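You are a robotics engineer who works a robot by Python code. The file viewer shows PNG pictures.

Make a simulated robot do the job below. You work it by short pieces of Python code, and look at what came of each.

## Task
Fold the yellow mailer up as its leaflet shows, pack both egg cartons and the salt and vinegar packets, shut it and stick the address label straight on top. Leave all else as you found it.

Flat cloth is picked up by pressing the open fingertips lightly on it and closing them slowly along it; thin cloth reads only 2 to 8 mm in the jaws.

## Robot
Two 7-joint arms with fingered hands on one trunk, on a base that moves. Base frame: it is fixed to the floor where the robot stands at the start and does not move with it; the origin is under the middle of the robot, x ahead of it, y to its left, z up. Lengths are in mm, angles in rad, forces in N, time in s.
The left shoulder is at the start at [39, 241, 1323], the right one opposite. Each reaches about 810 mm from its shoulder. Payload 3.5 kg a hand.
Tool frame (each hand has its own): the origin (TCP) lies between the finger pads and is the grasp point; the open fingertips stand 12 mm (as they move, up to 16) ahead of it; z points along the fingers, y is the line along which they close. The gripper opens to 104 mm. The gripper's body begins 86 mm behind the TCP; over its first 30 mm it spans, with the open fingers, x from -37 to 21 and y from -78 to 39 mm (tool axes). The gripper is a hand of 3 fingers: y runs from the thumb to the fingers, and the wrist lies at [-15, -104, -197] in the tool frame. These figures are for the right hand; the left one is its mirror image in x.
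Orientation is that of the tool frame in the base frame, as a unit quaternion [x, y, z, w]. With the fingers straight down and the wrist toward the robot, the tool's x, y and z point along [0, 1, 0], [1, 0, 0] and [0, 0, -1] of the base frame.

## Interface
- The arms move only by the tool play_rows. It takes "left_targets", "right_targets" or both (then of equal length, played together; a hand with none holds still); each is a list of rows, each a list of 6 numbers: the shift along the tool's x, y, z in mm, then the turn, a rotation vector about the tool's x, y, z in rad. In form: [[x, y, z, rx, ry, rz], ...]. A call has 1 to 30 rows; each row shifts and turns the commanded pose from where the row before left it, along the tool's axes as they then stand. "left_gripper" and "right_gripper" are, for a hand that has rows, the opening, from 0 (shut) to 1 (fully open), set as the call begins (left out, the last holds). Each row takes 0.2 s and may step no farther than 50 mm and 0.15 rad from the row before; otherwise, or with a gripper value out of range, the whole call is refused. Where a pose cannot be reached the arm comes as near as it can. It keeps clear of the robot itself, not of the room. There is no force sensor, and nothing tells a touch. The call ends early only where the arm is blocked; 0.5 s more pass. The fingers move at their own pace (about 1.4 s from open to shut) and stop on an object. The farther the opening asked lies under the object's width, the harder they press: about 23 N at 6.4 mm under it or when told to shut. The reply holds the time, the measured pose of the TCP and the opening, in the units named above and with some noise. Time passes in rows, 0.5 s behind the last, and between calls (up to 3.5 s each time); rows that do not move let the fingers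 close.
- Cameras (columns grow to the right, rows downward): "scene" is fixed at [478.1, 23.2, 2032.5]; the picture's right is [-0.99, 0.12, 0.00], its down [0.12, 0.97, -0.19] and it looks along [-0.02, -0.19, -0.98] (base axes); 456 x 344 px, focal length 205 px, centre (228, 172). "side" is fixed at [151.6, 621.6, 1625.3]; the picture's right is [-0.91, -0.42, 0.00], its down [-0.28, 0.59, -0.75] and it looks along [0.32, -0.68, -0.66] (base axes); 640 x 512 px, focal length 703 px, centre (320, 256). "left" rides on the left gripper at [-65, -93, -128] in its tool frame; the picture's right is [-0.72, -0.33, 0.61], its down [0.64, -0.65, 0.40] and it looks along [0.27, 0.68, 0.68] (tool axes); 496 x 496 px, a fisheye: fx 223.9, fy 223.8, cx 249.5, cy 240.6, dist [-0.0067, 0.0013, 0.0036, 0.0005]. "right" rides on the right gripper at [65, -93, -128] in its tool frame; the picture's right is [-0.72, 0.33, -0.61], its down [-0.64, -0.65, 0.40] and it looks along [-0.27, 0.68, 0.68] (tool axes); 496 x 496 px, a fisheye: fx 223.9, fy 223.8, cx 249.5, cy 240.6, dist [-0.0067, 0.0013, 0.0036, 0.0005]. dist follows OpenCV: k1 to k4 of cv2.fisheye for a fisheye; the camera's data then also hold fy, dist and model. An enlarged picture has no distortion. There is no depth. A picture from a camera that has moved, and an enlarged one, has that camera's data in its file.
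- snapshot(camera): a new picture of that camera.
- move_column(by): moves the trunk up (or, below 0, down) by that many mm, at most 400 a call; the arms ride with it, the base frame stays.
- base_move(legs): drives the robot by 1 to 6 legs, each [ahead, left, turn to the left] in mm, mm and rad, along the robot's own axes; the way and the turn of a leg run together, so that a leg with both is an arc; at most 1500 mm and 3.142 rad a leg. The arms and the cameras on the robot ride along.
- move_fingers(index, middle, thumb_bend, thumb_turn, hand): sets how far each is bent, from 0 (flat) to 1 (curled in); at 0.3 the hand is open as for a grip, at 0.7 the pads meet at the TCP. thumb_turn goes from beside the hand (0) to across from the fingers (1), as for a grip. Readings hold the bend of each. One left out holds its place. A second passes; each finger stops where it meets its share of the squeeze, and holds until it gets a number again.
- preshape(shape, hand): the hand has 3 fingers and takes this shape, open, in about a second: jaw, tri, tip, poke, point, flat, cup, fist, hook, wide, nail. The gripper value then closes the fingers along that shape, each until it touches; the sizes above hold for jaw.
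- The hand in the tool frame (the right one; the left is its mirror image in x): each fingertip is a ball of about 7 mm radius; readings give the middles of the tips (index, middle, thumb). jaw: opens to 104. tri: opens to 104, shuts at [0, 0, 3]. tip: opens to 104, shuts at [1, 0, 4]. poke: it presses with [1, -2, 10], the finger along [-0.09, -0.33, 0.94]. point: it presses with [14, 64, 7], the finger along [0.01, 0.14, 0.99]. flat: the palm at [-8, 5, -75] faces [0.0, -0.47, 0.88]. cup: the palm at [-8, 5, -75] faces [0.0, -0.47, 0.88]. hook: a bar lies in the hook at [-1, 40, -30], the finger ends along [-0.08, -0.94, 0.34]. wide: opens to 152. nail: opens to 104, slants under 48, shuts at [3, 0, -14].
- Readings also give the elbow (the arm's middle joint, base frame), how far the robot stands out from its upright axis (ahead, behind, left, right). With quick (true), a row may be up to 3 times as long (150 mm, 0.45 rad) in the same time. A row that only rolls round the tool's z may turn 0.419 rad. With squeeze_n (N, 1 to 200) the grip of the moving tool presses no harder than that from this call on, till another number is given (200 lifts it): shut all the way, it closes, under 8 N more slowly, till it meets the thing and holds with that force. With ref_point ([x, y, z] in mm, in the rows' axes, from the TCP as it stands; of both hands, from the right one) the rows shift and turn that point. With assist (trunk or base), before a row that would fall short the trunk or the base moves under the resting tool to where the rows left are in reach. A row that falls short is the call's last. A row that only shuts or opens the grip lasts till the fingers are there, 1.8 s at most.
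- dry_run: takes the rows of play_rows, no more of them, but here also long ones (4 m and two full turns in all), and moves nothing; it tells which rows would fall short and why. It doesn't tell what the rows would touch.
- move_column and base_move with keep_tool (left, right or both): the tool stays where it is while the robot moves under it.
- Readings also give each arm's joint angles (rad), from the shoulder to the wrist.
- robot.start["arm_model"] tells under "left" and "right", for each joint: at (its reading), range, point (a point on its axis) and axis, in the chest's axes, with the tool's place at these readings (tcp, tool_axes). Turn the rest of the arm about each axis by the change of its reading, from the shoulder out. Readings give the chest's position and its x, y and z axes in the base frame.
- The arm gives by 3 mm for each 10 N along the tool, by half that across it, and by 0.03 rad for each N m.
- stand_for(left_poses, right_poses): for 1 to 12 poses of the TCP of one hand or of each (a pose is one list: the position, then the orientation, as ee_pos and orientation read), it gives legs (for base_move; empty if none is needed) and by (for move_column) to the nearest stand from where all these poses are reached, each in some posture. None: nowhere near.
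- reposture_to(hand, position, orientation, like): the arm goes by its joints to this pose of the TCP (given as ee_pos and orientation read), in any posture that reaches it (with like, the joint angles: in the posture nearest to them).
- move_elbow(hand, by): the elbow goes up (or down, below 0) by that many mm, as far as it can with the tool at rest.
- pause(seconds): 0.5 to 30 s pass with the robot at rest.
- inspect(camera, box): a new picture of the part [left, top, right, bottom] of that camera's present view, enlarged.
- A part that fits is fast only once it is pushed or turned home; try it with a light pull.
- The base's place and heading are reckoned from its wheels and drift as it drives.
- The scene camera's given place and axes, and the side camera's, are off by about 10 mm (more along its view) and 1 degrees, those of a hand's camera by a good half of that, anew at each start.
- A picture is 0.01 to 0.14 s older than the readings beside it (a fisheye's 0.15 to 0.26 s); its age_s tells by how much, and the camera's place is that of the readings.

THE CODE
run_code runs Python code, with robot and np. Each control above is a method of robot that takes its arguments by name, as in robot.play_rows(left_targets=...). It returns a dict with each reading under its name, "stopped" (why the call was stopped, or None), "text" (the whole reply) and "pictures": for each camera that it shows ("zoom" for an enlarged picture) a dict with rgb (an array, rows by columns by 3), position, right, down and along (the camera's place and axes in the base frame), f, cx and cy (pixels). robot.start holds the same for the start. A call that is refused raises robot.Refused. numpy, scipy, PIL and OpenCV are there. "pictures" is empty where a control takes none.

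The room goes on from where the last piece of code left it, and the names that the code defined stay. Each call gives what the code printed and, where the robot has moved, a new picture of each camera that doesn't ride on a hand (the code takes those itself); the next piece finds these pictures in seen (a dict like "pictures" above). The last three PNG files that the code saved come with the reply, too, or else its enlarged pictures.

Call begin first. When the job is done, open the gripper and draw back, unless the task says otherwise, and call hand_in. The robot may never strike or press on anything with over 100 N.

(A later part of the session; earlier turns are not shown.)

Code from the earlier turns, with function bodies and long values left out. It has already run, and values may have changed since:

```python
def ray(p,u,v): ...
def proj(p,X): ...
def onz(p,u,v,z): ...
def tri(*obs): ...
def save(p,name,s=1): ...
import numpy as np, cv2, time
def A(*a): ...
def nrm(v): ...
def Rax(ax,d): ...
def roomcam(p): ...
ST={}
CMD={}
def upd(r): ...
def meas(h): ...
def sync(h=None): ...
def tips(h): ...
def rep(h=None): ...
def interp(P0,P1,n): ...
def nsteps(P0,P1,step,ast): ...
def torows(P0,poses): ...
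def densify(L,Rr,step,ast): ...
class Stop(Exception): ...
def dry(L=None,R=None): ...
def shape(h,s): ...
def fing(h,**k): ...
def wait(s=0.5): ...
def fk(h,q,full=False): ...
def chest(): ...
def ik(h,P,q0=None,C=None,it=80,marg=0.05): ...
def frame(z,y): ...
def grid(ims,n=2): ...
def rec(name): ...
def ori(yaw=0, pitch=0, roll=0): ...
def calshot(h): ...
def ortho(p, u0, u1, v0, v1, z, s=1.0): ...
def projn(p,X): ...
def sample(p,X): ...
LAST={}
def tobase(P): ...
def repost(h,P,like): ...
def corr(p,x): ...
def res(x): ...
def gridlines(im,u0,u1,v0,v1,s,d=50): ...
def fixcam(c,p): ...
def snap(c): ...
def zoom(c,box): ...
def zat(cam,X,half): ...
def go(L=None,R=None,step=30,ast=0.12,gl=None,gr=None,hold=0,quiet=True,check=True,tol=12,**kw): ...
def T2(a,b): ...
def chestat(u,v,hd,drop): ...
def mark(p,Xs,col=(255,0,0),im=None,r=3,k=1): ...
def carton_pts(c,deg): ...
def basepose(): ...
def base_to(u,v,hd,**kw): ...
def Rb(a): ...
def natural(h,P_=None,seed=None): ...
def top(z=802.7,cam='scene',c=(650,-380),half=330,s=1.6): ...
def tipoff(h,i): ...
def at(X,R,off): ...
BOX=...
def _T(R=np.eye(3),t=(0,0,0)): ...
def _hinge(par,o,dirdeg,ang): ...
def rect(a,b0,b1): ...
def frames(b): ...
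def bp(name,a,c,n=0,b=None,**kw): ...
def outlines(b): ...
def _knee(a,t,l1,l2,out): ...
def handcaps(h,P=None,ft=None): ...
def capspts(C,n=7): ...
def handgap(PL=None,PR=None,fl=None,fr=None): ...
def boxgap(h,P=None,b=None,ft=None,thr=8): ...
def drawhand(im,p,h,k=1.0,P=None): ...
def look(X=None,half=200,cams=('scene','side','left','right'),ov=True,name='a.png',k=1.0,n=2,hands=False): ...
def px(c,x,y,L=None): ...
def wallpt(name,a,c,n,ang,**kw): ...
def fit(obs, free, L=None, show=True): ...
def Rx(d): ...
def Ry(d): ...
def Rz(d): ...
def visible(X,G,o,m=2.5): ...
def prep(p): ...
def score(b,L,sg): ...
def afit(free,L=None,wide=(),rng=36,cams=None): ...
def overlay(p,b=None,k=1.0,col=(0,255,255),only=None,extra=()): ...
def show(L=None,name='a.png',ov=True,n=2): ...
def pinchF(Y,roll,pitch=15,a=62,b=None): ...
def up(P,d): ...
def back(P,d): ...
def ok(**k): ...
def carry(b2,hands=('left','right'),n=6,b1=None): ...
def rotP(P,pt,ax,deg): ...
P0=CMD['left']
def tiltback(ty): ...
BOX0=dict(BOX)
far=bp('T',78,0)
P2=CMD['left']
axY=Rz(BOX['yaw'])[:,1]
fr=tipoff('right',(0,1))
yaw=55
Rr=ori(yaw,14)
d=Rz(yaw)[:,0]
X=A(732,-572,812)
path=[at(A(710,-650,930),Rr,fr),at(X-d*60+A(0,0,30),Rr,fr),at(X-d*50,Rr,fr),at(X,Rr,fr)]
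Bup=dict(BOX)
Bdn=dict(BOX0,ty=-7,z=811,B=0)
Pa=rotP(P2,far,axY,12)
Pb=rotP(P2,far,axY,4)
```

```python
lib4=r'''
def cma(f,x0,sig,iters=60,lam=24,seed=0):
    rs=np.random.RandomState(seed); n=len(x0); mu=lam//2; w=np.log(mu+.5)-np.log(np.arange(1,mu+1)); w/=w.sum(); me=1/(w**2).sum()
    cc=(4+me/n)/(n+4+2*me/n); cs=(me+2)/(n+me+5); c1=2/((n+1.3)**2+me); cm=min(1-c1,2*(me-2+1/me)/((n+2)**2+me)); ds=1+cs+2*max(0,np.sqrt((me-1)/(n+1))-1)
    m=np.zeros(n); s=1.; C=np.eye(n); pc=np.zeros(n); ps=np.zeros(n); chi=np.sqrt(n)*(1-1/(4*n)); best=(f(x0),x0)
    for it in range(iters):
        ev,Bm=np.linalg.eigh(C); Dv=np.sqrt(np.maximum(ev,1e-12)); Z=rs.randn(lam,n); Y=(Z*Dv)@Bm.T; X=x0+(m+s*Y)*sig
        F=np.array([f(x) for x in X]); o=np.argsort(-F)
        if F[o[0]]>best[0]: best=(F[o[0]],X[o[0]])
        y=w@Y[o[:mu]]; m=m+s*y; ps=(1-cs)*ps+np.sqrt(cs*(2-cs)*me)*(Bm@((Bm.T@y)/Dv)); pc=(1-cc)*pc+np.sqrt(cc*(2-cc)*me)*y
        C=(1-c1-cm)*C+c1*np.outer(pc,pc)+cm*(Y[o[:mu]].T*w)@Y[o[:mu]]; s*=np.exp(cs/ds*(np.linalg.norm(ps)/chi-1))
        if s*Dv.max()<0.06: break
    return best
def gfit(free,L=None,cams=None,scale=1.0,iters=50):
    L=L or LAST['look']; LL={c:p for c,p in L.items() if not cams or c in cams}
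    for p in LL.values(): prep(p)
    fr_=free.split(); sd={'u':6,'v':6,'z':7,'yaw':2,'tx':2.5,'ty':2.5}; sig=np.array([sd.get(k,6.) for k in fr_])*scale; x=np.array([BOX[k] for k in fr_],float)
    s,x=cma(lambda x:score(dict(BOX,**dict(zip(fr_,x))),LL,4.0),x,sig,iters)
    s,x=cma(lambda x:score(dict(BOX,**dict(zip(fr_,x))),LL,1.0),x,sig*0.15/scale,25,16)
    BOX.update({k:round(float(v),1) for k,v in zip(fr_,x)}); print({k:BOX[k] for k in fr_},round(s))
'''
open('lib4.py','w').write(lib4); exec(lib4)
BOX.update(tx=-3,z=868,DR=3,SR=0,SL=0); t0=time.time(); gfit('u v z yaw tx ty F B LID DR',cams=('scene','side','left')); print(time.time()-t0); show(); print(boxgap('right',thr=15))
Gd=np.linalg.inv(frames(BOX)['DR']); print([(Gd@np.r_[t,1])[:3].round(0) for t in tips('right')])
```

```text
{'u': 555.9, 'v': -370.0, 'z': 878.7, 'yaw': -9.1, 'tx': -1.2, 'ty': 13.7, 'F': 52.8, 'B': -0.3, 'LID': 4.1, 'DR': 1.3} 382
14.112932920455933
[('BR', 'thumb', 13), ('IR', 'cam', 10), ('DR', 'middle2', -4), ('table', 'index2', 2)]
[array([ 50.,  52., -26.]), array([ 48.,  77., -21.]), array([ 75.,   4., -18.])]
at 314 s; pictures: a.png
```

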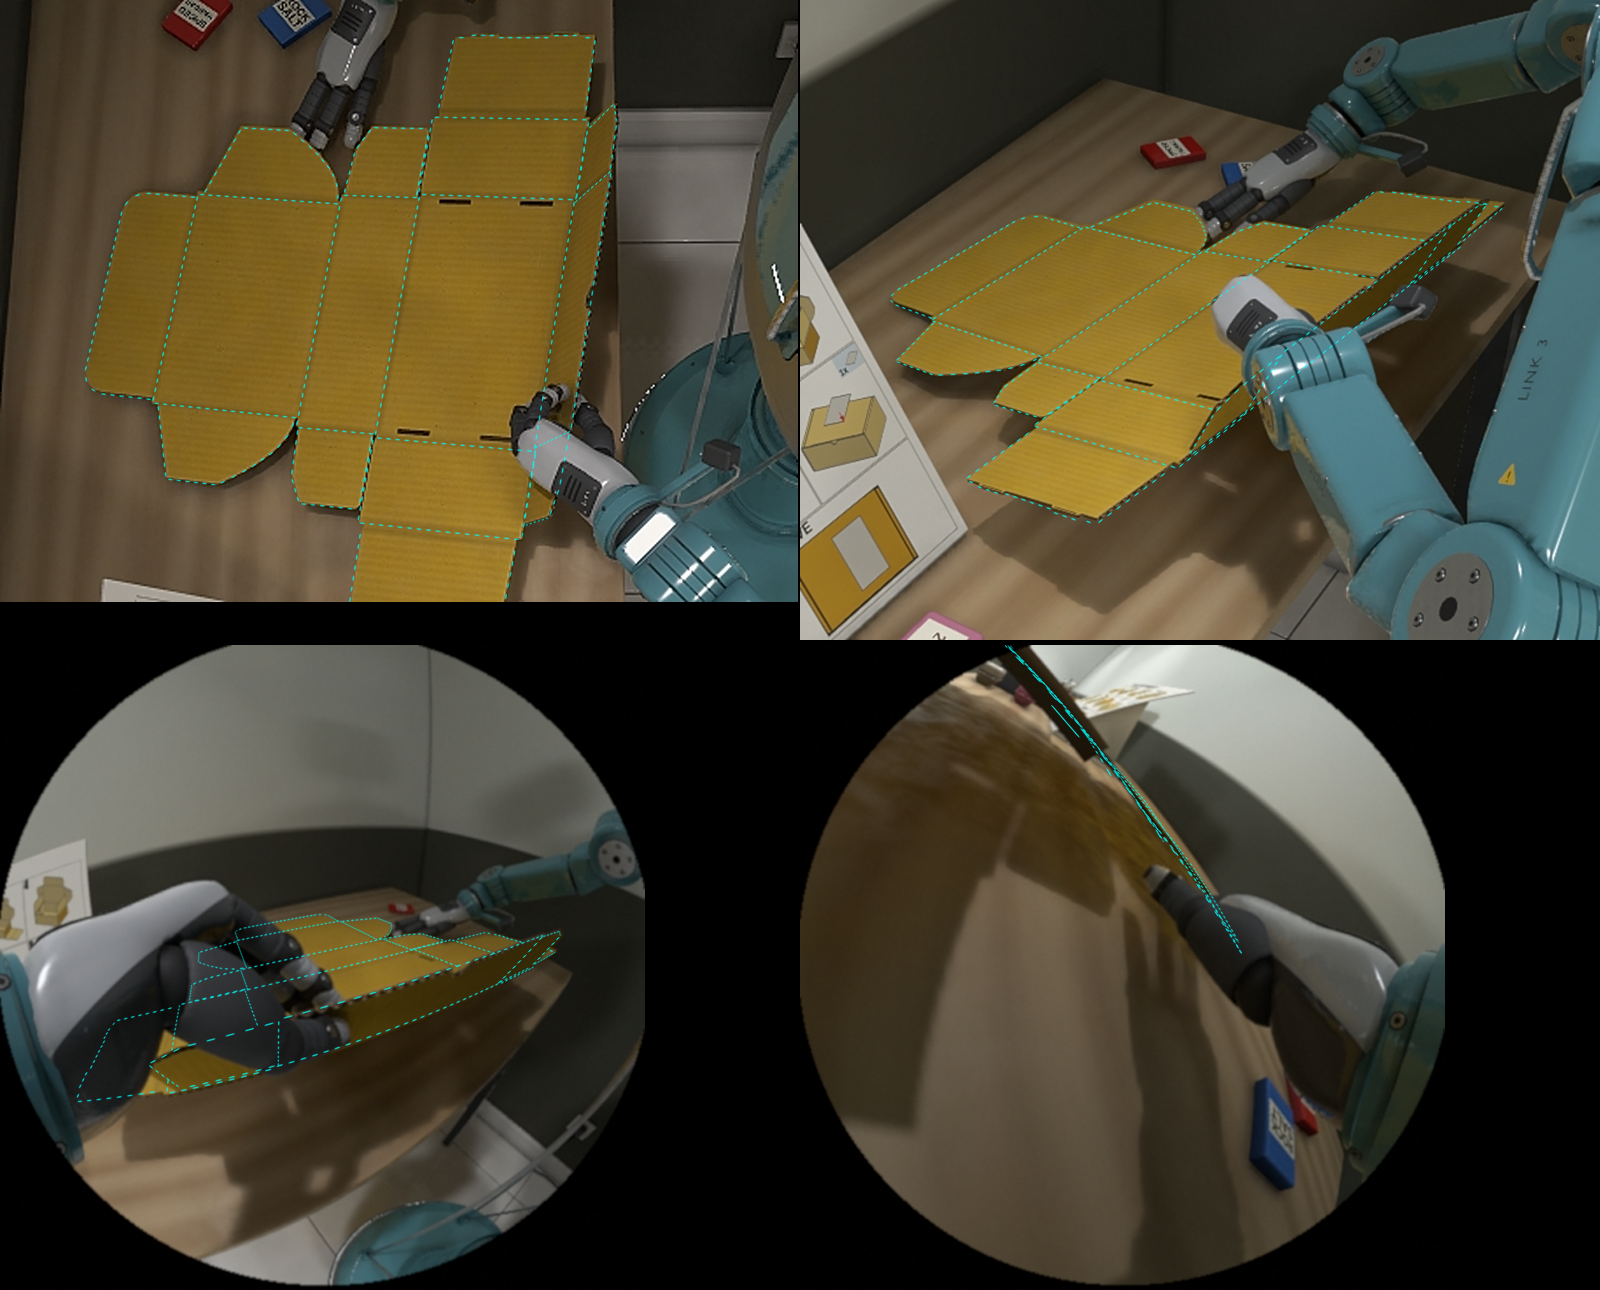

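```python
go(L=[(P0[0]+A(3,12,45),P0[1]),(P0[0]+A(0,12,1),P0[1])],step=7); rep('left')
BOX.update(ty=-4,z=807,u=547,v=-372,tx=0,F=60,B=2,LID=2)
o=look(bp('B',0,0),300,ov=False); gfit('u v z yaw tx ty F B LID DR'); show(); print(boxgap('right',thr=15))
Gd=np.linalg.inv(frames(BOX)['DR']); print([(Gd@np.r_[t,1])[:3].round(0) for t in tips('right')])
```

```text
left tcp [ 456.1 -260.5  858.9] err [0.9 0.3 2.1] [ 0.2 -0.2  0.1] w 2.2 bend [0.72, 0.7, 0.67, 1.0] q [-0.04  0.89 -0.86  1.92  0.8  -0.02  0.56] elb [ 195.   97. 1096.]
{'u': 555.6, 'v': -372.3, 'z': 803.7, 'yaw': -6.3, 'tx': -0.7, 'ty': -0.8, 'F': 60.4, 'B': -1.2, 'LID': 4.0, 'DR': 7.5} 473
[('BR', 'thumb', 11), ('DR', 'middle2', -8), ('table', 'index2', 2)]
[array([60., 35., -6.]), array([59., 60., -6.]), array([ 84., -12.,  10.])]
at 318 s; pictures: scene, side, a.png
```

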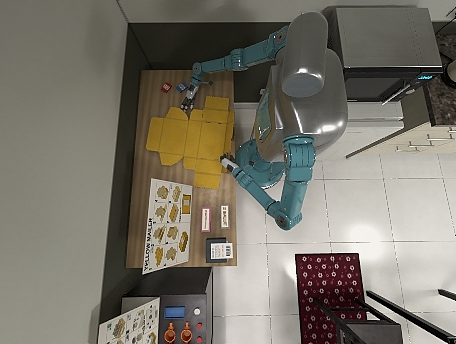

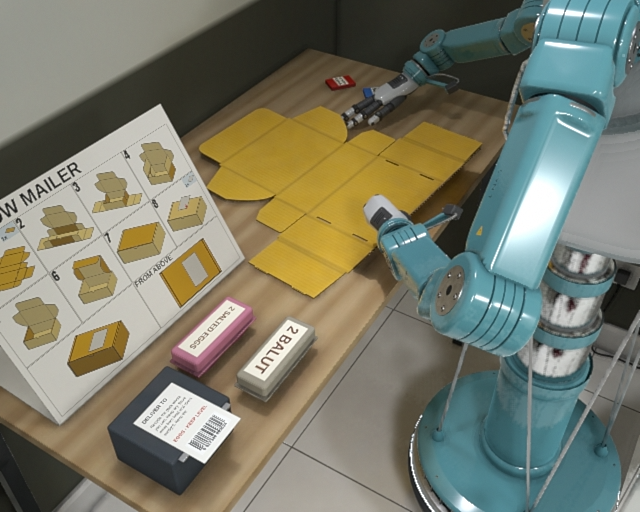

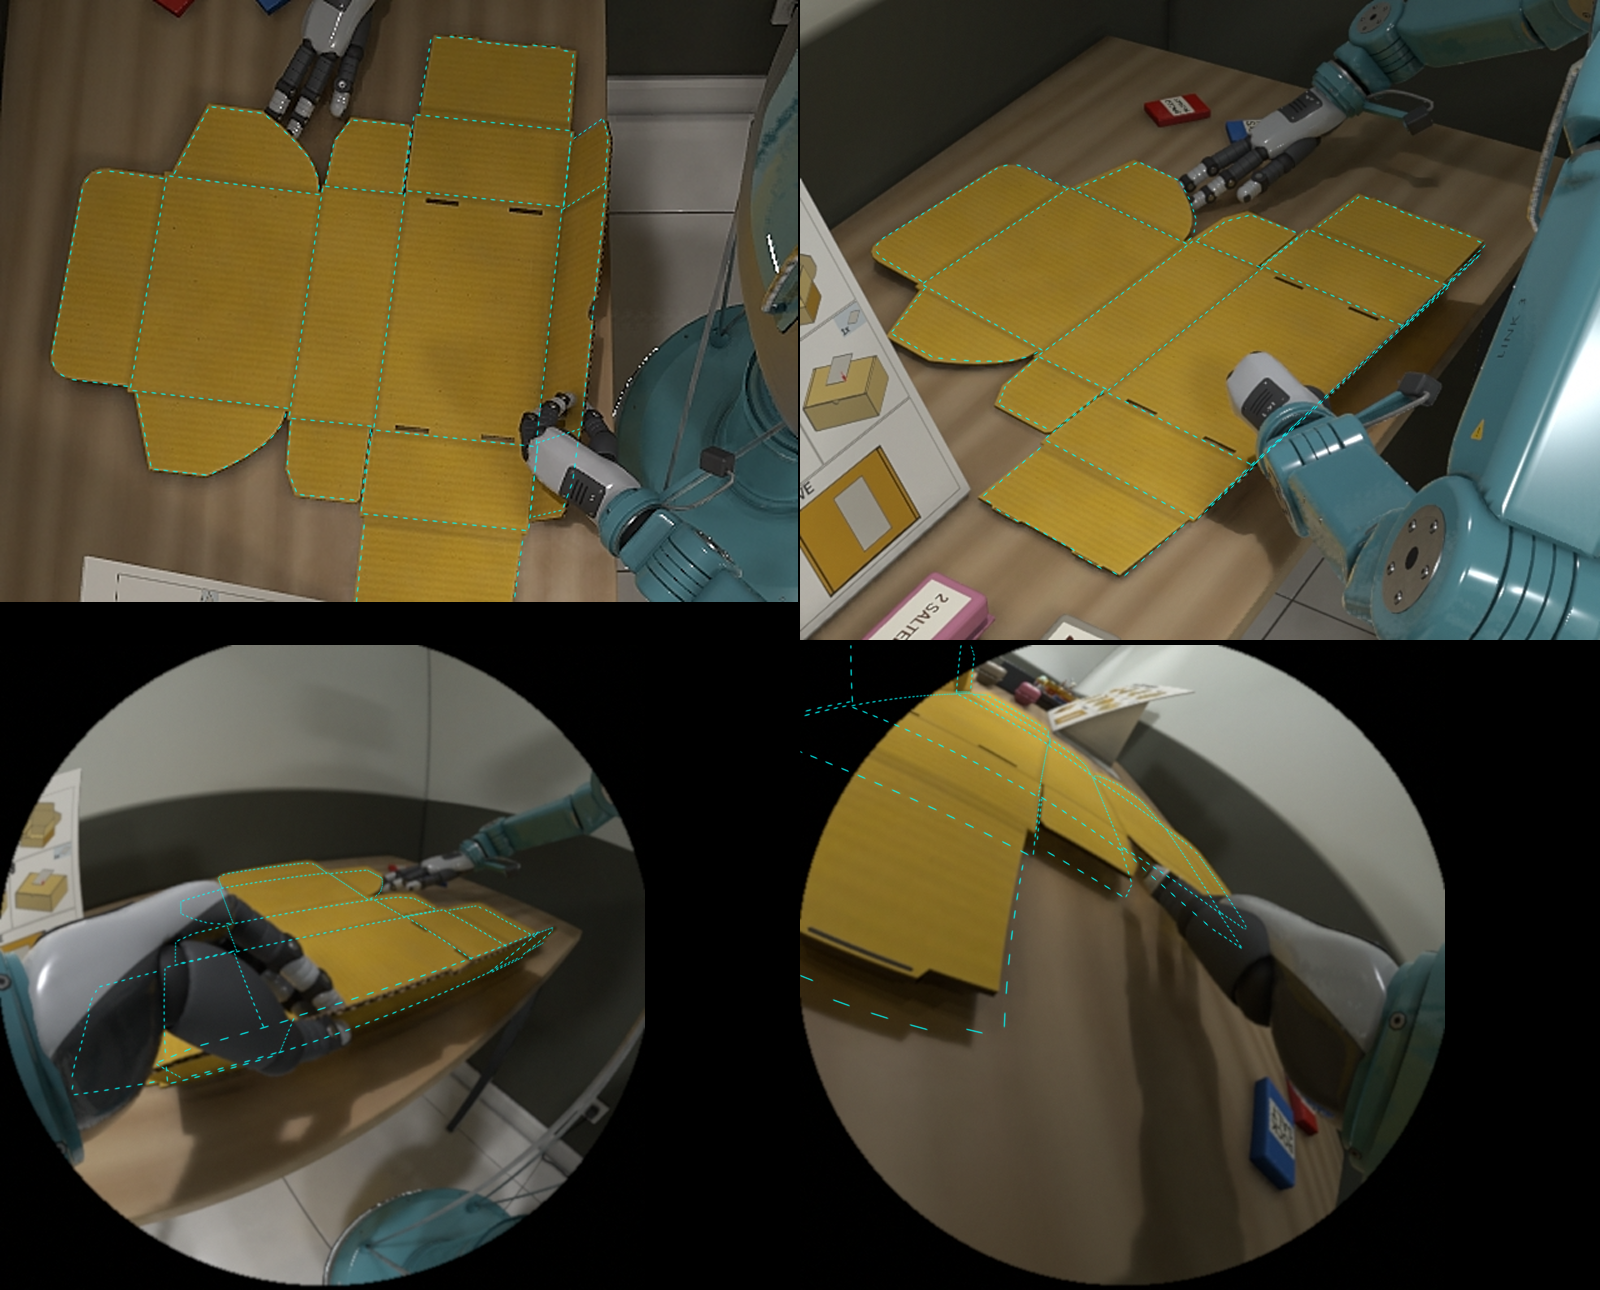

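```python
r=upd(robot.move_column(by=-70,keep_tool='both')); print(r['stopped']); rep()
Xn=tips('right')[:2].mean(0); print(Xn)
d=Rz(55)[:,0]
path=[at(Xn+d*8+A(0,3,3),ori(55,18),fr),at(Xn+d*16+A(0,8,18),ori(55,27),fr),at(Xn+d*24+A(0,16,35),ori(55,34),fr),at(Xn+d*30+A(0,26,45),ori(55,36),fr)]
print(ok(R=path),[boxgap('right',P_,thr=10) for P_ in path])
```

```text
None
left tcp [ 456.4 -259.9  859.1] err [1.3 0.8 2.3] [ 0.2 -0.1  0.1] w 2.2 bend [0.71, 0.7, 0.67, 1.0] q [-0.25  0.9  -0.55  2.21  0.74 -0.24  0.6 ] elb [ 171.  102. 1042.]
right tcp [ 691.1 -639.8  768.1] err [-1.6 -0.8 -0.1] [-0.3  0.1 -0.1] w 0.0 bend [0.01, 0.0, 0.32, 0.0] q [ 0.5   0.57 -0.36  1.1   1.52 -0.97 -1.29] elb [ 350. -759. 1008.]
[ 744.66 -563.93  811.18]
ok [[('DR', 'middle2', -9), ('table', 'index2', 5)], [('DR', 'index2', 4)], [('IR', 'cam', 0), ('table', 'cam', 10)], [('IR', 'cam', 3)]]
at 320 s; pictures: scene, side
```

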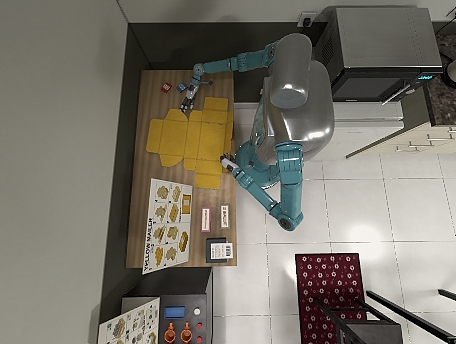

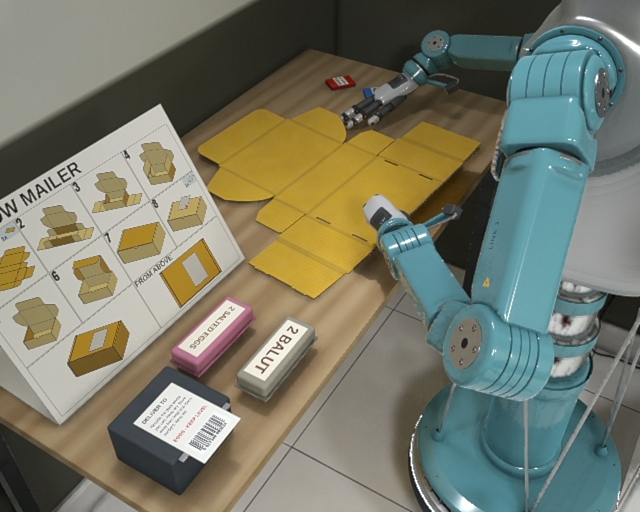

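```python
path=[at(Xn+A(6,8,2),ori(57,17),fr),at(Xn+A(14,17,16),ori(62,24),fr),at(Xn+A(20,28,34),ori(68,30),fr),at(Xn+A(22,38,48),ori(72,33),fr)]
print(ok(R=path),[boxgap('right',P_,thr=10) for P_ in path])
go(R=path,step=6,ast=0.05); rep('right')
BOX.update(ty=-6,z=815,tx=-3,B=3,LID=4)
o=look(bp('B',0,0),300,ov=False); gfit('u v z yaw tx ty F B LID DR'); show(); print(boxgap('right',thr=15))
Gd=np.linalg.inv(frames(BOX)['DR']); print([(Gd@np.r_[t,1])[:3].round(0) for t in tips('right')])
```

```text
right hand would fall short: row 3, 4 (row 3: the arm is stretched; short by 10.0 mm and 0.07 rad; the last pose is in reach with the trunk moved by - [[('DR', 'index2', -9), ('table', 'index2', 4)], [('DR', 'index2', 1)], [], []]
DRY: ['right hand would fall short: row 10, 11, 12, 13, 14 (row 10: the arm is stretched; short by 4.0 mm and 0.017 rad; the last pose is in reach with the trunk moved by -100.0 mm; with assist the robot looks for a place from which the rows are in reach)', 'right fingertips at the last pose, as now bent (base frame): [[688.0, -611.0, 856.0], [713.0, -609.0, 863.0], [642.0, -639.0, 858.0]]']
Traceback (most recent call last):
  File "code56", line 3, in <module>
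    go(R=path,step=6,ast=0.05); rep('right')
    ~~^^^^^^^^^^^^^^^^^^^^^^^^
  File "code18", line 26, in go
    if 'every row is in reach' not in t: print('DRY:',t.split('\n')[0:2]); raise Stop('dry')
                                                                           ^^^^^^^^^^^^^^^^^
Stop: dry
at 320 s; pictures: scene, side
```

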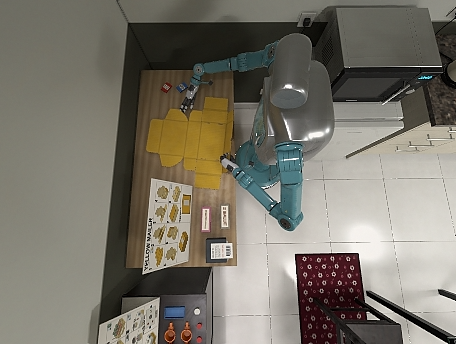

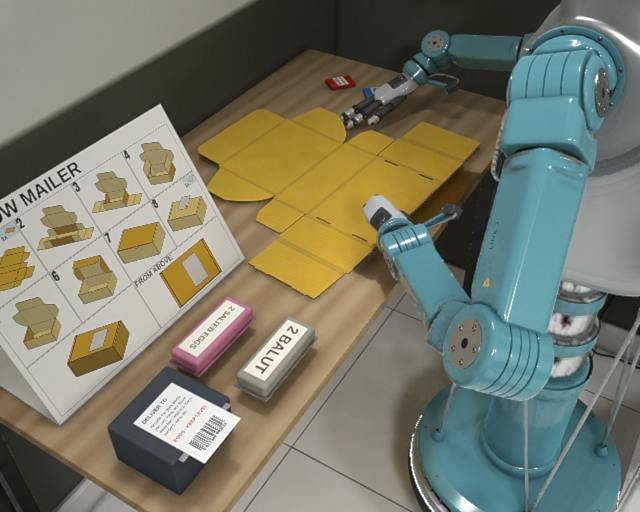

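```python
path=[at(Xn+A(5,9,2),ori(56,17),fr),at(Xn+A(10,19,16),ori(59,23),fr),at(Xn+A(14,30,36),ori(62,29),fr),at(Xn+A(14,40,55),ori(64,32),fr)]
print(ok(R=path),[boxgap('right',P_,thr=10) for P_ in path])
go(R=path,step=6,ast=0.05); rep('right')
BOX.update(ty=-6,z=815,tx=-3,B=3,LID=4)
o=look(bp('B',0,0),300,ov=False); gfit('u v z yaw tx ty F B LID DR'); show(); print(boxgap('right',thr=15))
Gd=np.linalg.inv(frames(BOX)['DR']); print([(Gd@np.r_[t,1])[:3].round(0) for t in tips('right')])
```

```text
ok [[('DR', 'index2', -9), ('table', 'index2', 4)], [('DR', 'index2', 2)], [], []]
right tcp [ 725.9 -591.8  796.1] err [ 0.  -1.5 -0. ] [-0.2  0.1 -0.1] w 0.0 bend [0.0, 0.0, 0.32, 0.0] q [ 0.69  0.41 -0.24  0.7   1.78 -1.19 -1.76] elb [ 398. -718. 1013.]
{'u': 564.9, 'v': -361.6, 'z': 815.2, 'yaw': -0.9, 'tx': -1.2, 'ty': -10.4, 'F': 68.3, 'B': 4.5, 'LID': -1.1, 'DR': 15.2} 218
[('BR', 'thumb', 6), ('DR', 'middle2', -2)]
[array([ 50.,  28., -10.]), array([49., 53., -9.]), array([ 80., -18.,  -5.])]
at 323 s; pictures: scene, side, a.png
```

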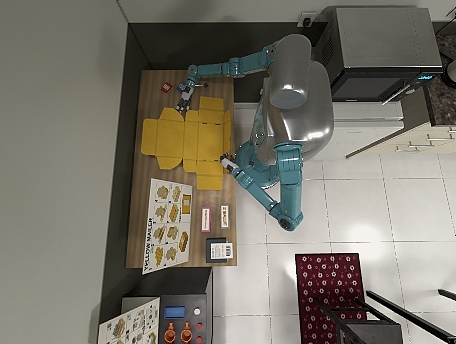

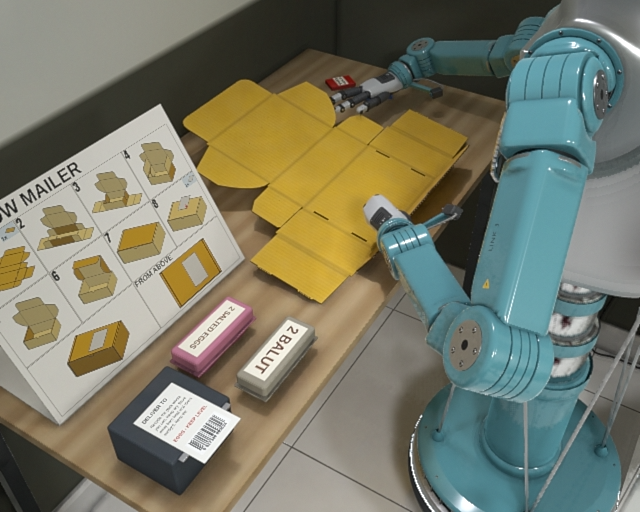

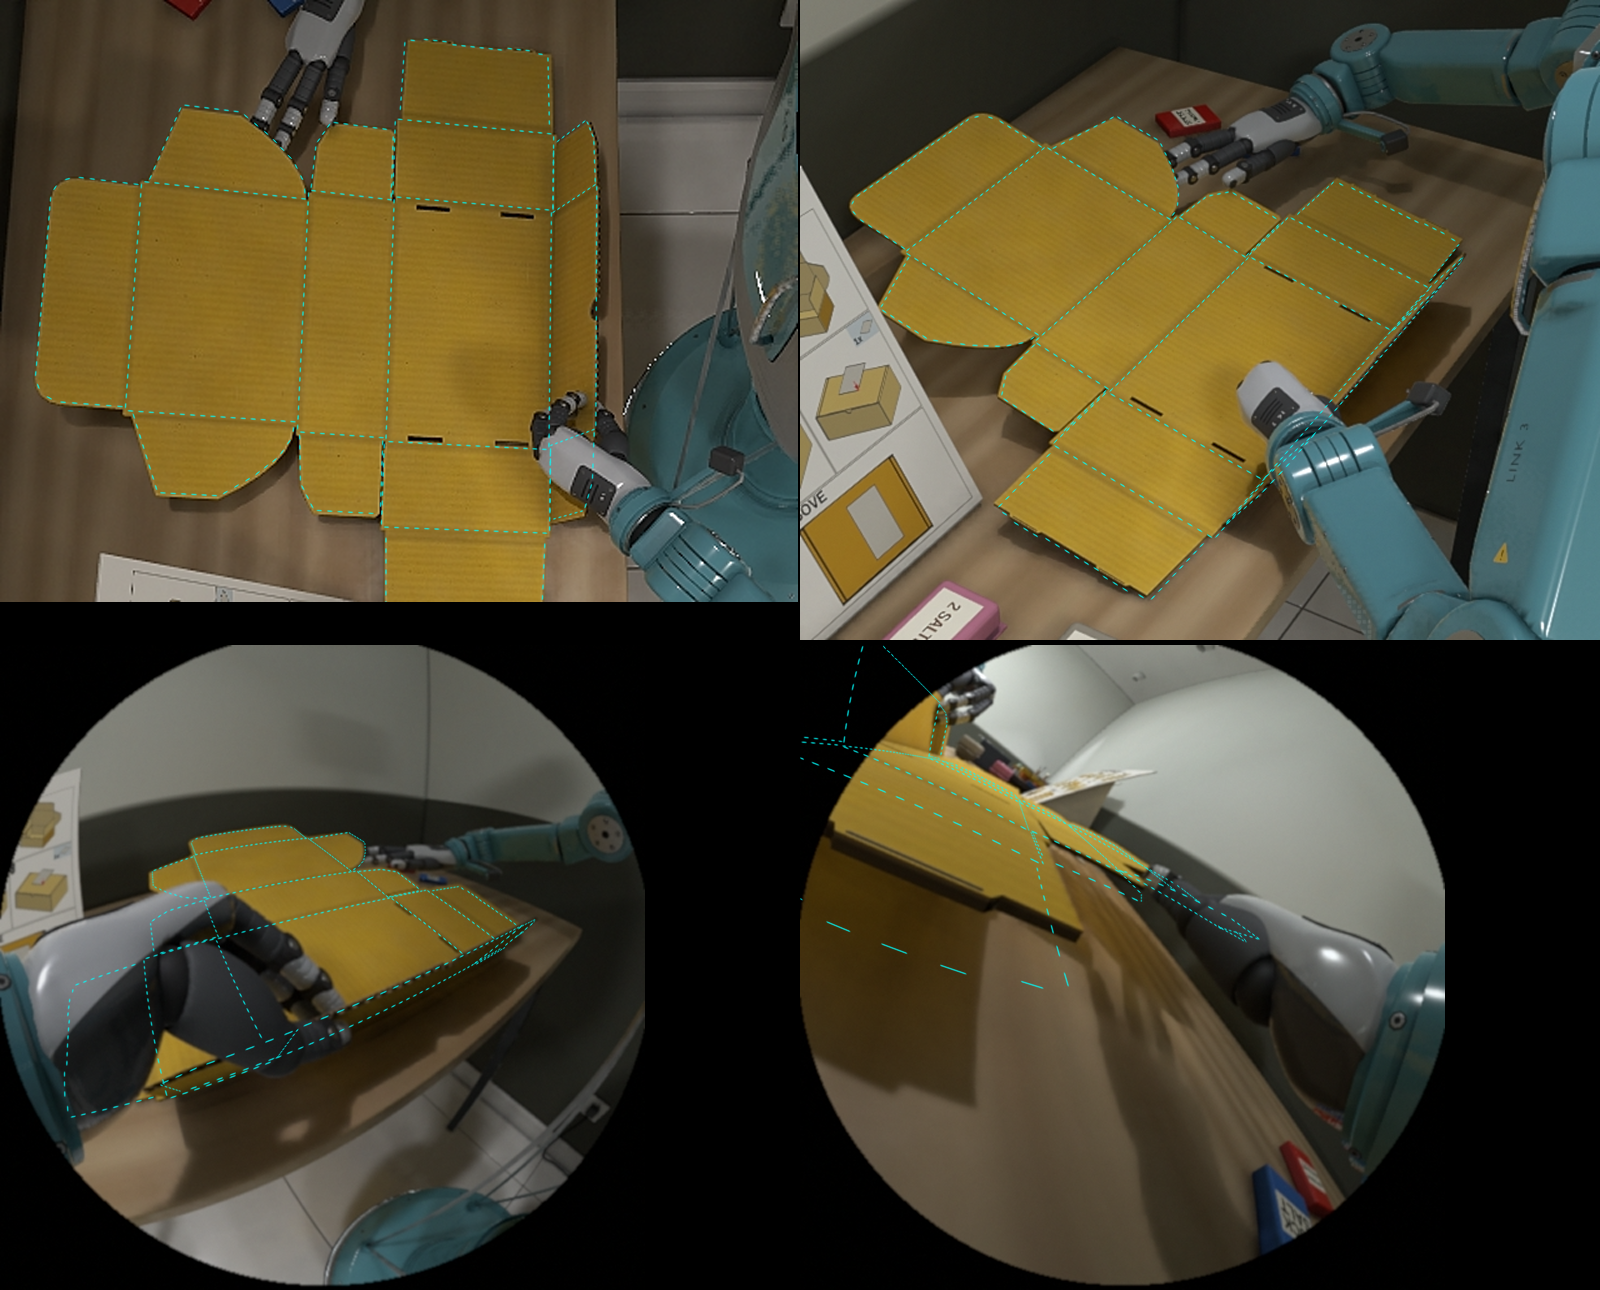

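```python
go(L=(None,None),gl=0.35)
go(L=[(CMD['left'][0]+A(-6,4,25),None),(CMD['left'][0]+A(5,5,60),None),(A(525,-340,915),ori(-70))],step=15,gl=0.35); 
go(L=(A(525,-362,880),ori(-90)),gl=1.0); rep('left')
o=look(bp('B',0,0),300,ov=False); gfit('u v z yaw tx ty F B LID DR',cams=('scene','side','left'),scale=0.6); show(); print(boxgap('right',thr=15))
Gd=np.linalg.inv(frames(BOX)['DR']); print([(Gd@np.r_[t,1])[:3].round(0) for t in tips('right')])
```

```text
left tcp [ 524.9 -361.3  881.8] err [-0.1  0.7  1.8] [ 0.1  0.  -0.2] w 95.4 bend [0.32, 0.31, 0.35, 0.98] q [ 0.85  0.46 -1.11  1.92  1.13 -1.2  -0.41] elb [ 416.  -10. 1035.]
{'u': 570.9, 'v': -350.1, 'z': 825.7, 'yaw': -1.9, 'tx': -2.0, 'ty': -10.3, 'F': 48.5, 'B': -1.7, 'LID': 5.3, 'DR': 12.9} 394
[('BR', 'thumb', 2), ('DR', 'middle2', 3)]
[array([ 56.,  21., -13.]), array([ 56.,  46., -14.]), array([ 89., -23.,  -7.])]
at 330 s; pictures: scene, side, a.png
```

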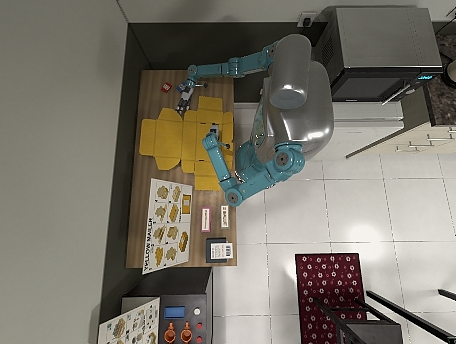

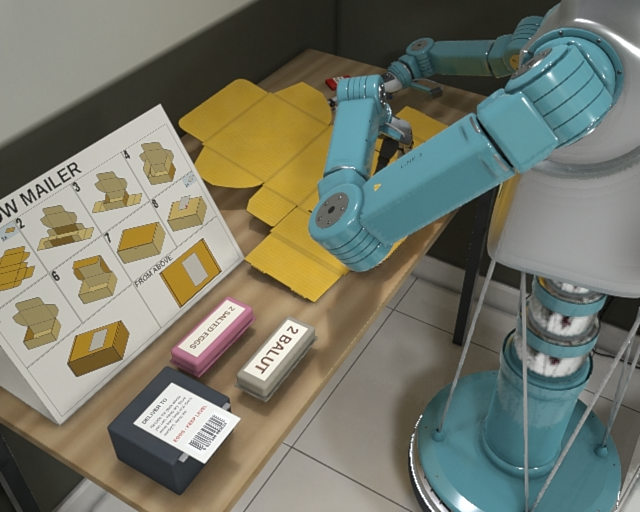

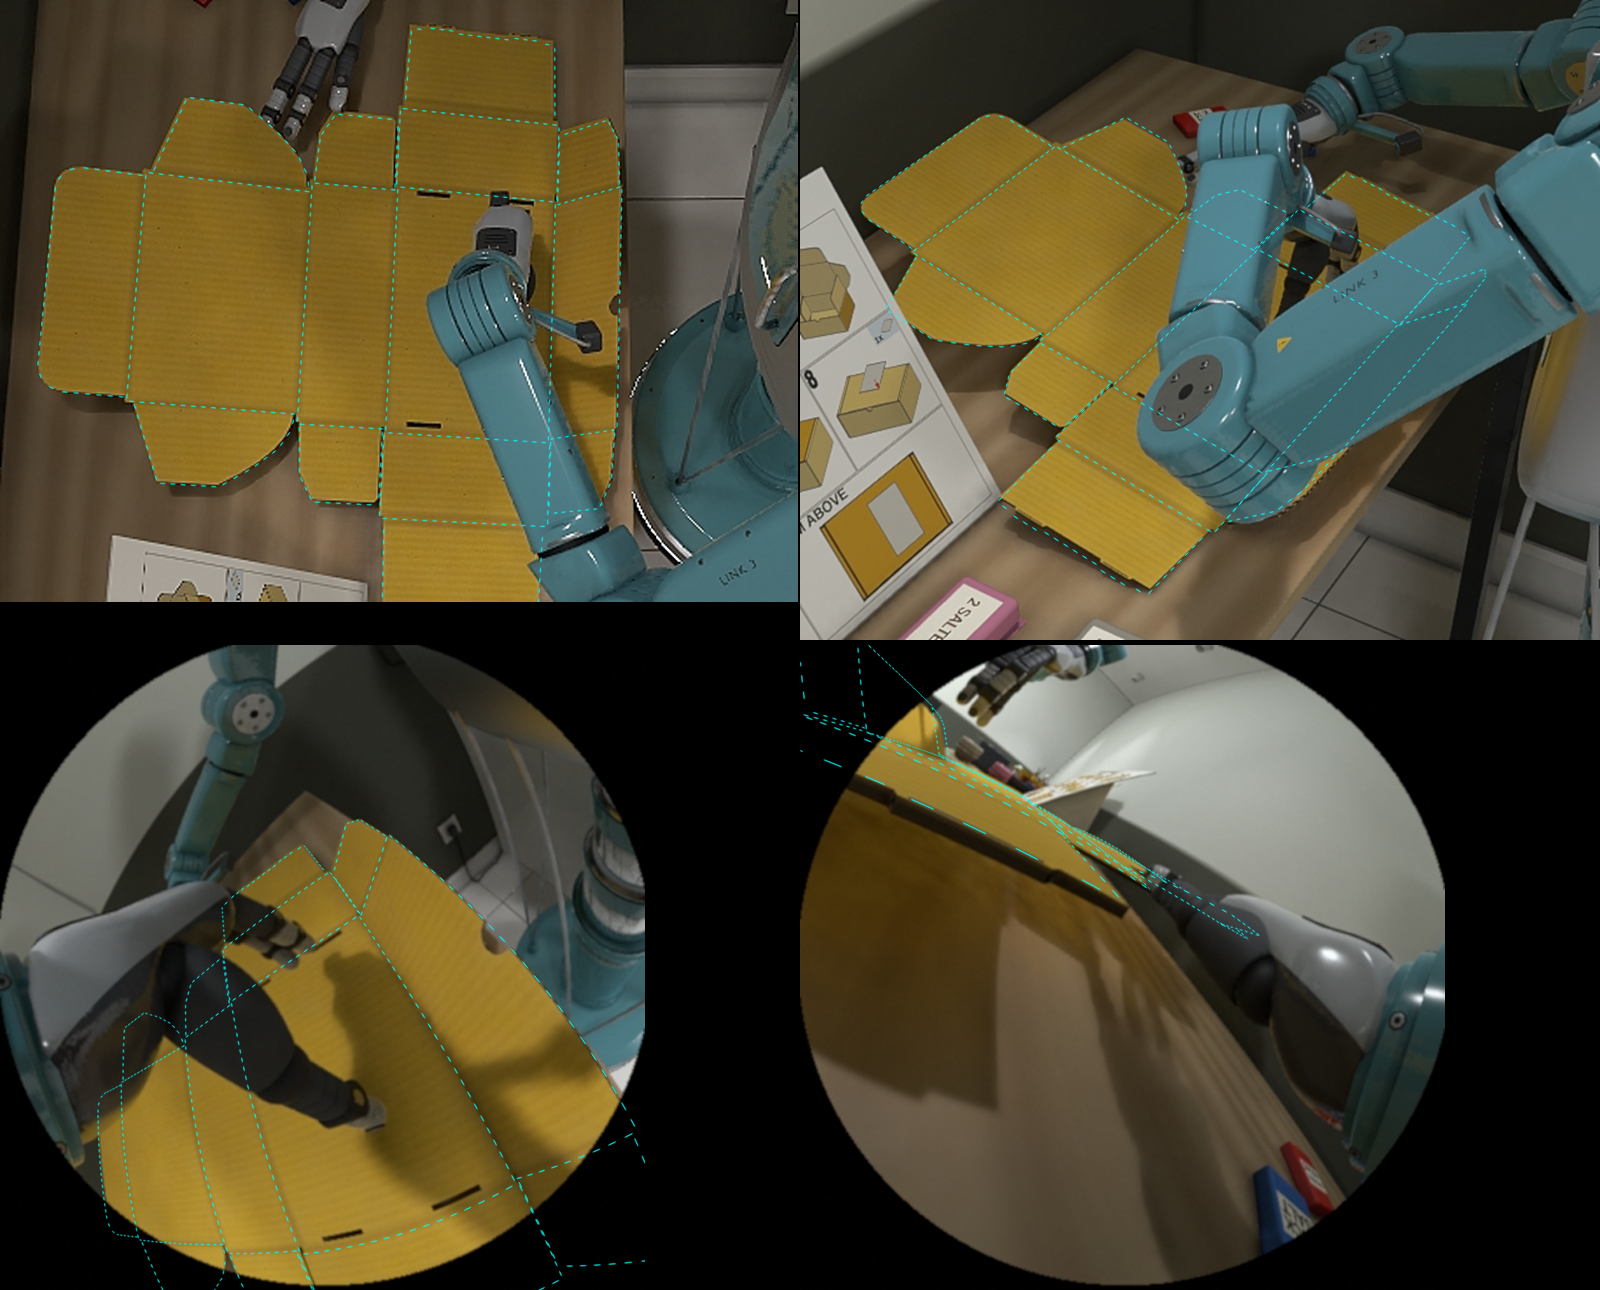

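```python
go(L=(A(514,-352,840),ori(-92)),step=12); go(L=(A(514,-352,815),None),step=4); rep('left')
Xn=tips('right')[:2].mean(0)
path=[at(Xn+A(6,14,-2),ori(64,32),fr),at(Xn+A(12,40,0),ori(64,32),fr)]
print(ok(R=path),[boxgap('right',P_,thr=10) for P_ in path])
go(R=path[0],step=4)
o=look(bp('B',0,0),300,ov=False); BOX.update(z=812,tx=0,ty=-8,B=4);gfit('u v z yaw tx ty F B LID DR',cams=('scene','side','left'),scale=0.6); show(); print(boxgap('right',thr=15))
Gd=np.linalg.inv(frames(BOX)['DR']); print([(Gd@np.r_[t,1])[:3].round(0) for t in tips('right')])
```

```text
left tcp [ 514.4 -352.2  818.9] err [ 0.4 -0.2  3.9] [-0.9 -0.4 -0.1] w 94.7 bend [0.32, 0.3, 0.35, 0.97] q [ 0.74  0.49 -1.16  1.82  1.1  -1.06 -0.57] elb [ 393.   -4. 1015.]
ok [[('BR', 'thumb', -3), ('DR', 'middle2', 1)], [('BR', 'thumb', -3), ('IR', 'cam', -8), ('LID', 'middle2', 6), ('DR', 'middle2', -9)]]
{'u': 572.3, 'v': -353.4, 'z': 814.8, 'yaw': 0.5, 'tx': 0.7, 'ty': -9.4, 'F': 46.7, 'B': 3.1, 'LID': 3.7, 'DR': 16.9} 387
[('DR', 'middle2', -7)]
[array([49., 22., -2.]), array([47., 48., -4.]), array([ 79., -23.,   4.])]
at 338 s; pictures: scene, side, a.png
```

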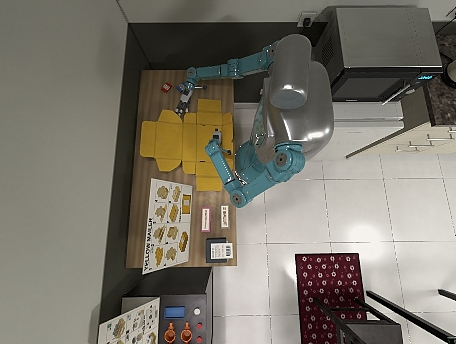

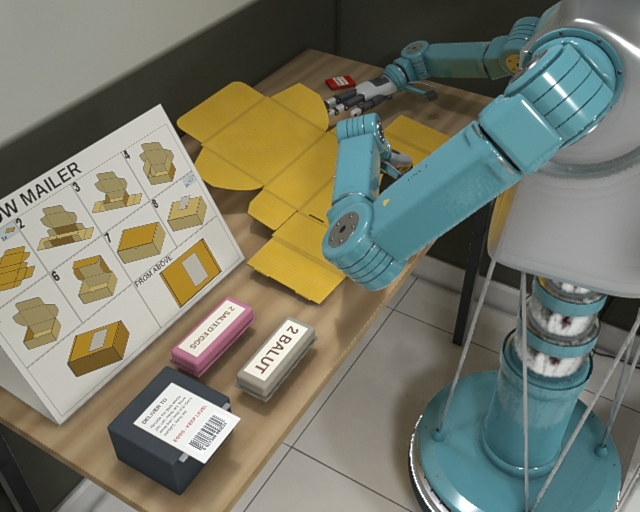

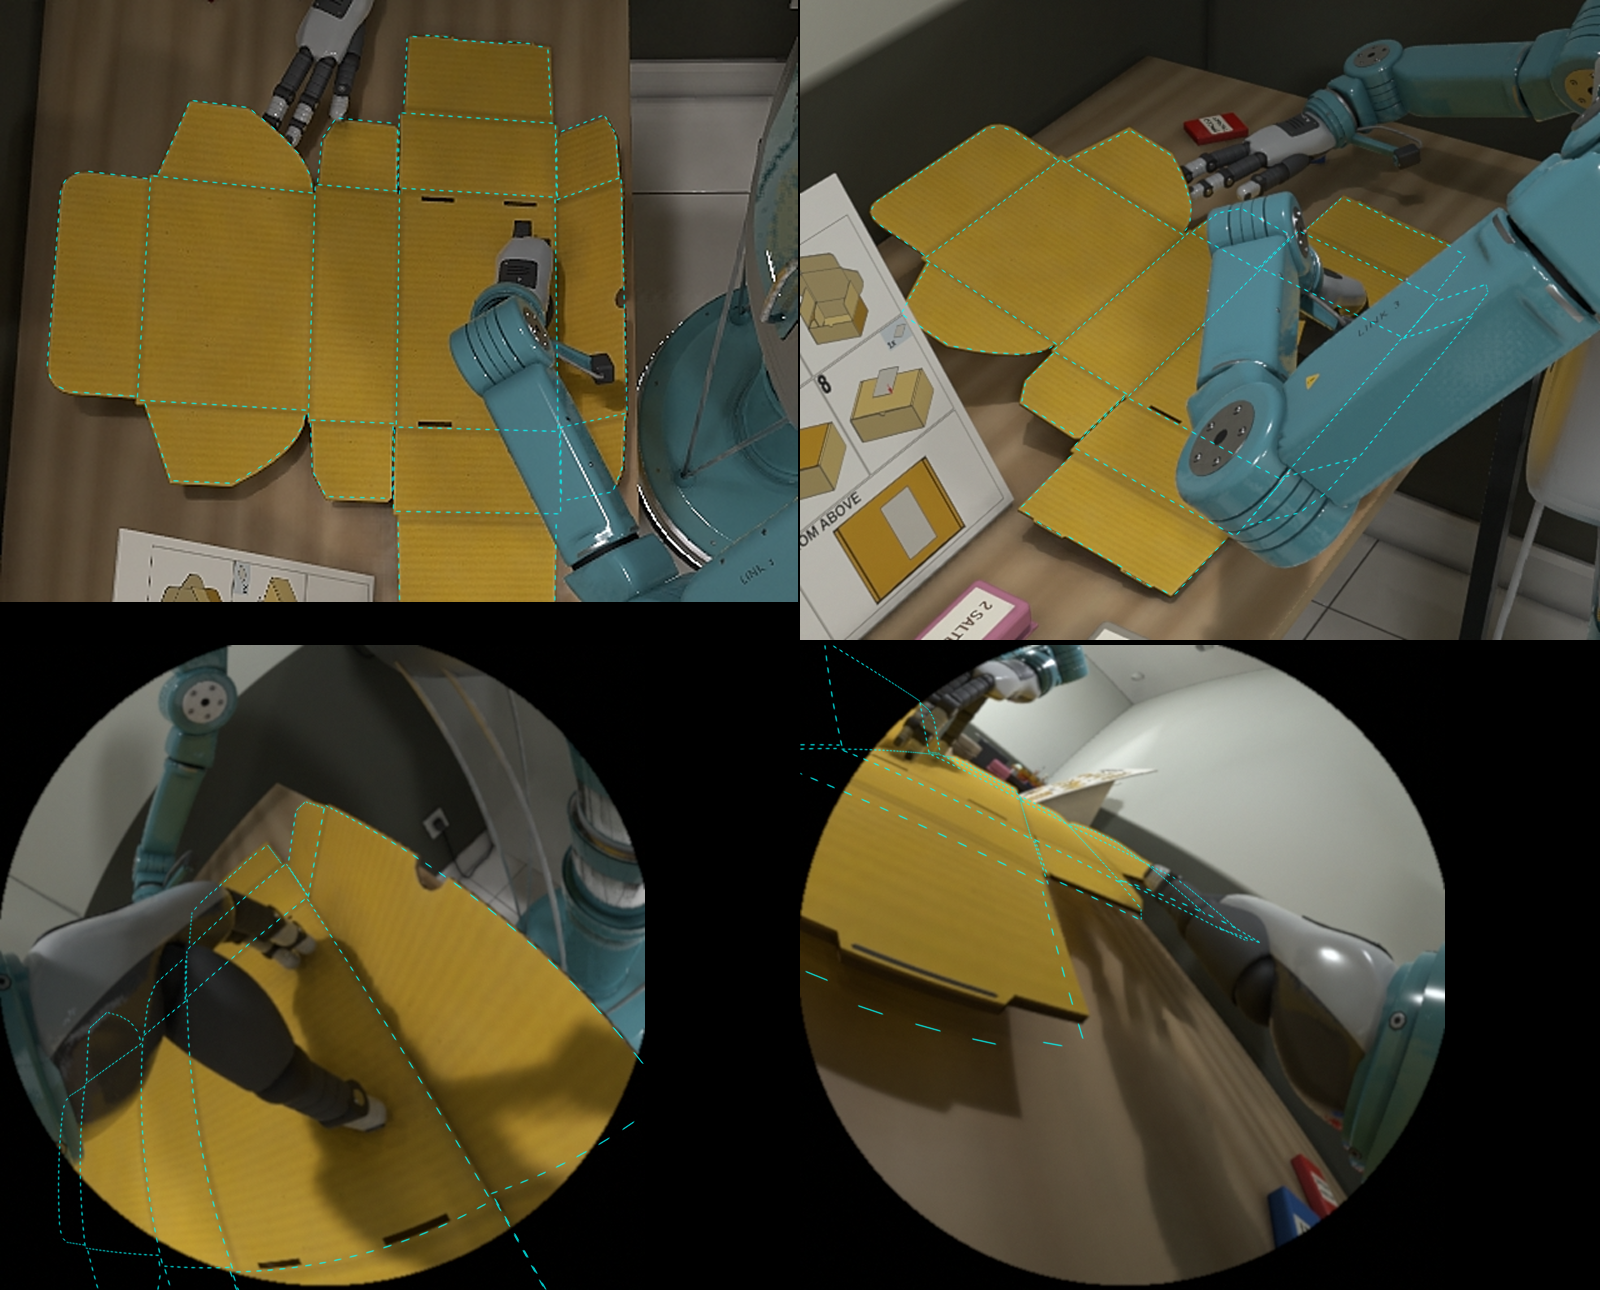

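```python
fing('right',thumb_bend=0.25,thumb_turn=0.0); wait(0.6); print(ST['right_fingertips'],tips('right'))
Xn=tips('right')[:2].mean(0)
path=[at(Xn+A(6,20,2),ori(64,29),fr),at(Xn+A(10,38,6),ori(64,27),fr),at(Xn+A(12,56,10),ori(64,26),fr)]
print(ok(R=path),[boxgap('right',P_,thr=10) for P_ in path])
go(R=path,step=5); rep()
o=look(bp('B',0,0),300,ov=False); gfit('u v z yaw tx ty F B LID DR',cams=('scene','side','left'),scale=0.8); show(); print(boxgap('right',thr=15))
Gd=np.linalg.inv(frames(BOX)['DR']); print([(Gd@np.r_[t,1])[:3].round(0) for t in tips('right')])
```

```text
[[10.9, 92.7, -21.0], [-10.9, 105.9, -19.6], [91.6, 18.3, -58.9]] [[ 750.82 -511.72  859.69]
 [ 775.65 -510.63  865.51]
 [ 641.7  -550.77  852.39]]
ok [[('DR', 'middle2', -9)], [('LID', 'middle2', 5), ('DR', 'middle2', -2)], [('LID', 'middle2', 4), ('DR', 'middle2', 7)]]
left tcp [ 514.2 -352.6  819.1] err [ 0.2 -0.6  4.1] [-0.8 -0.4 -0. ] w 91.8 bend [0.32, 0.3, 0.38, 0.97] q [ 0.74  0.49 -1.16  1.82  1.1  -1.07 -0.57] elb [ 393.   -4. 1015.]
right tcp [ 738.2 -528.8  810. ] err [-1.3 -1.  -0.6] [ 0.1  0.3 -0.3] w 155.5 bend [0.02, 0.0, 0.29, 0.01] q [ 0.68  0.36 -0.36  0.94  1.6  -1.04 -1.45] elb [ 401. -701. 1003.]
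{'u': 559.8, 'v': -343.1, 'z': 814.8, 'yaw': 11.8, 'tx': 0.4, 'ty': -10.2, 'F': 47.1, 'B': 2.4, 'LID': 4.2, 'DR': 25.9} 367
[('DR', 'middle2', -7)]
[array([44., 22., -3.]), array([48., 48., -4.]), array([ 111., -132.,   19.])]
at 346 s; pictures: scene, side, a.png
```

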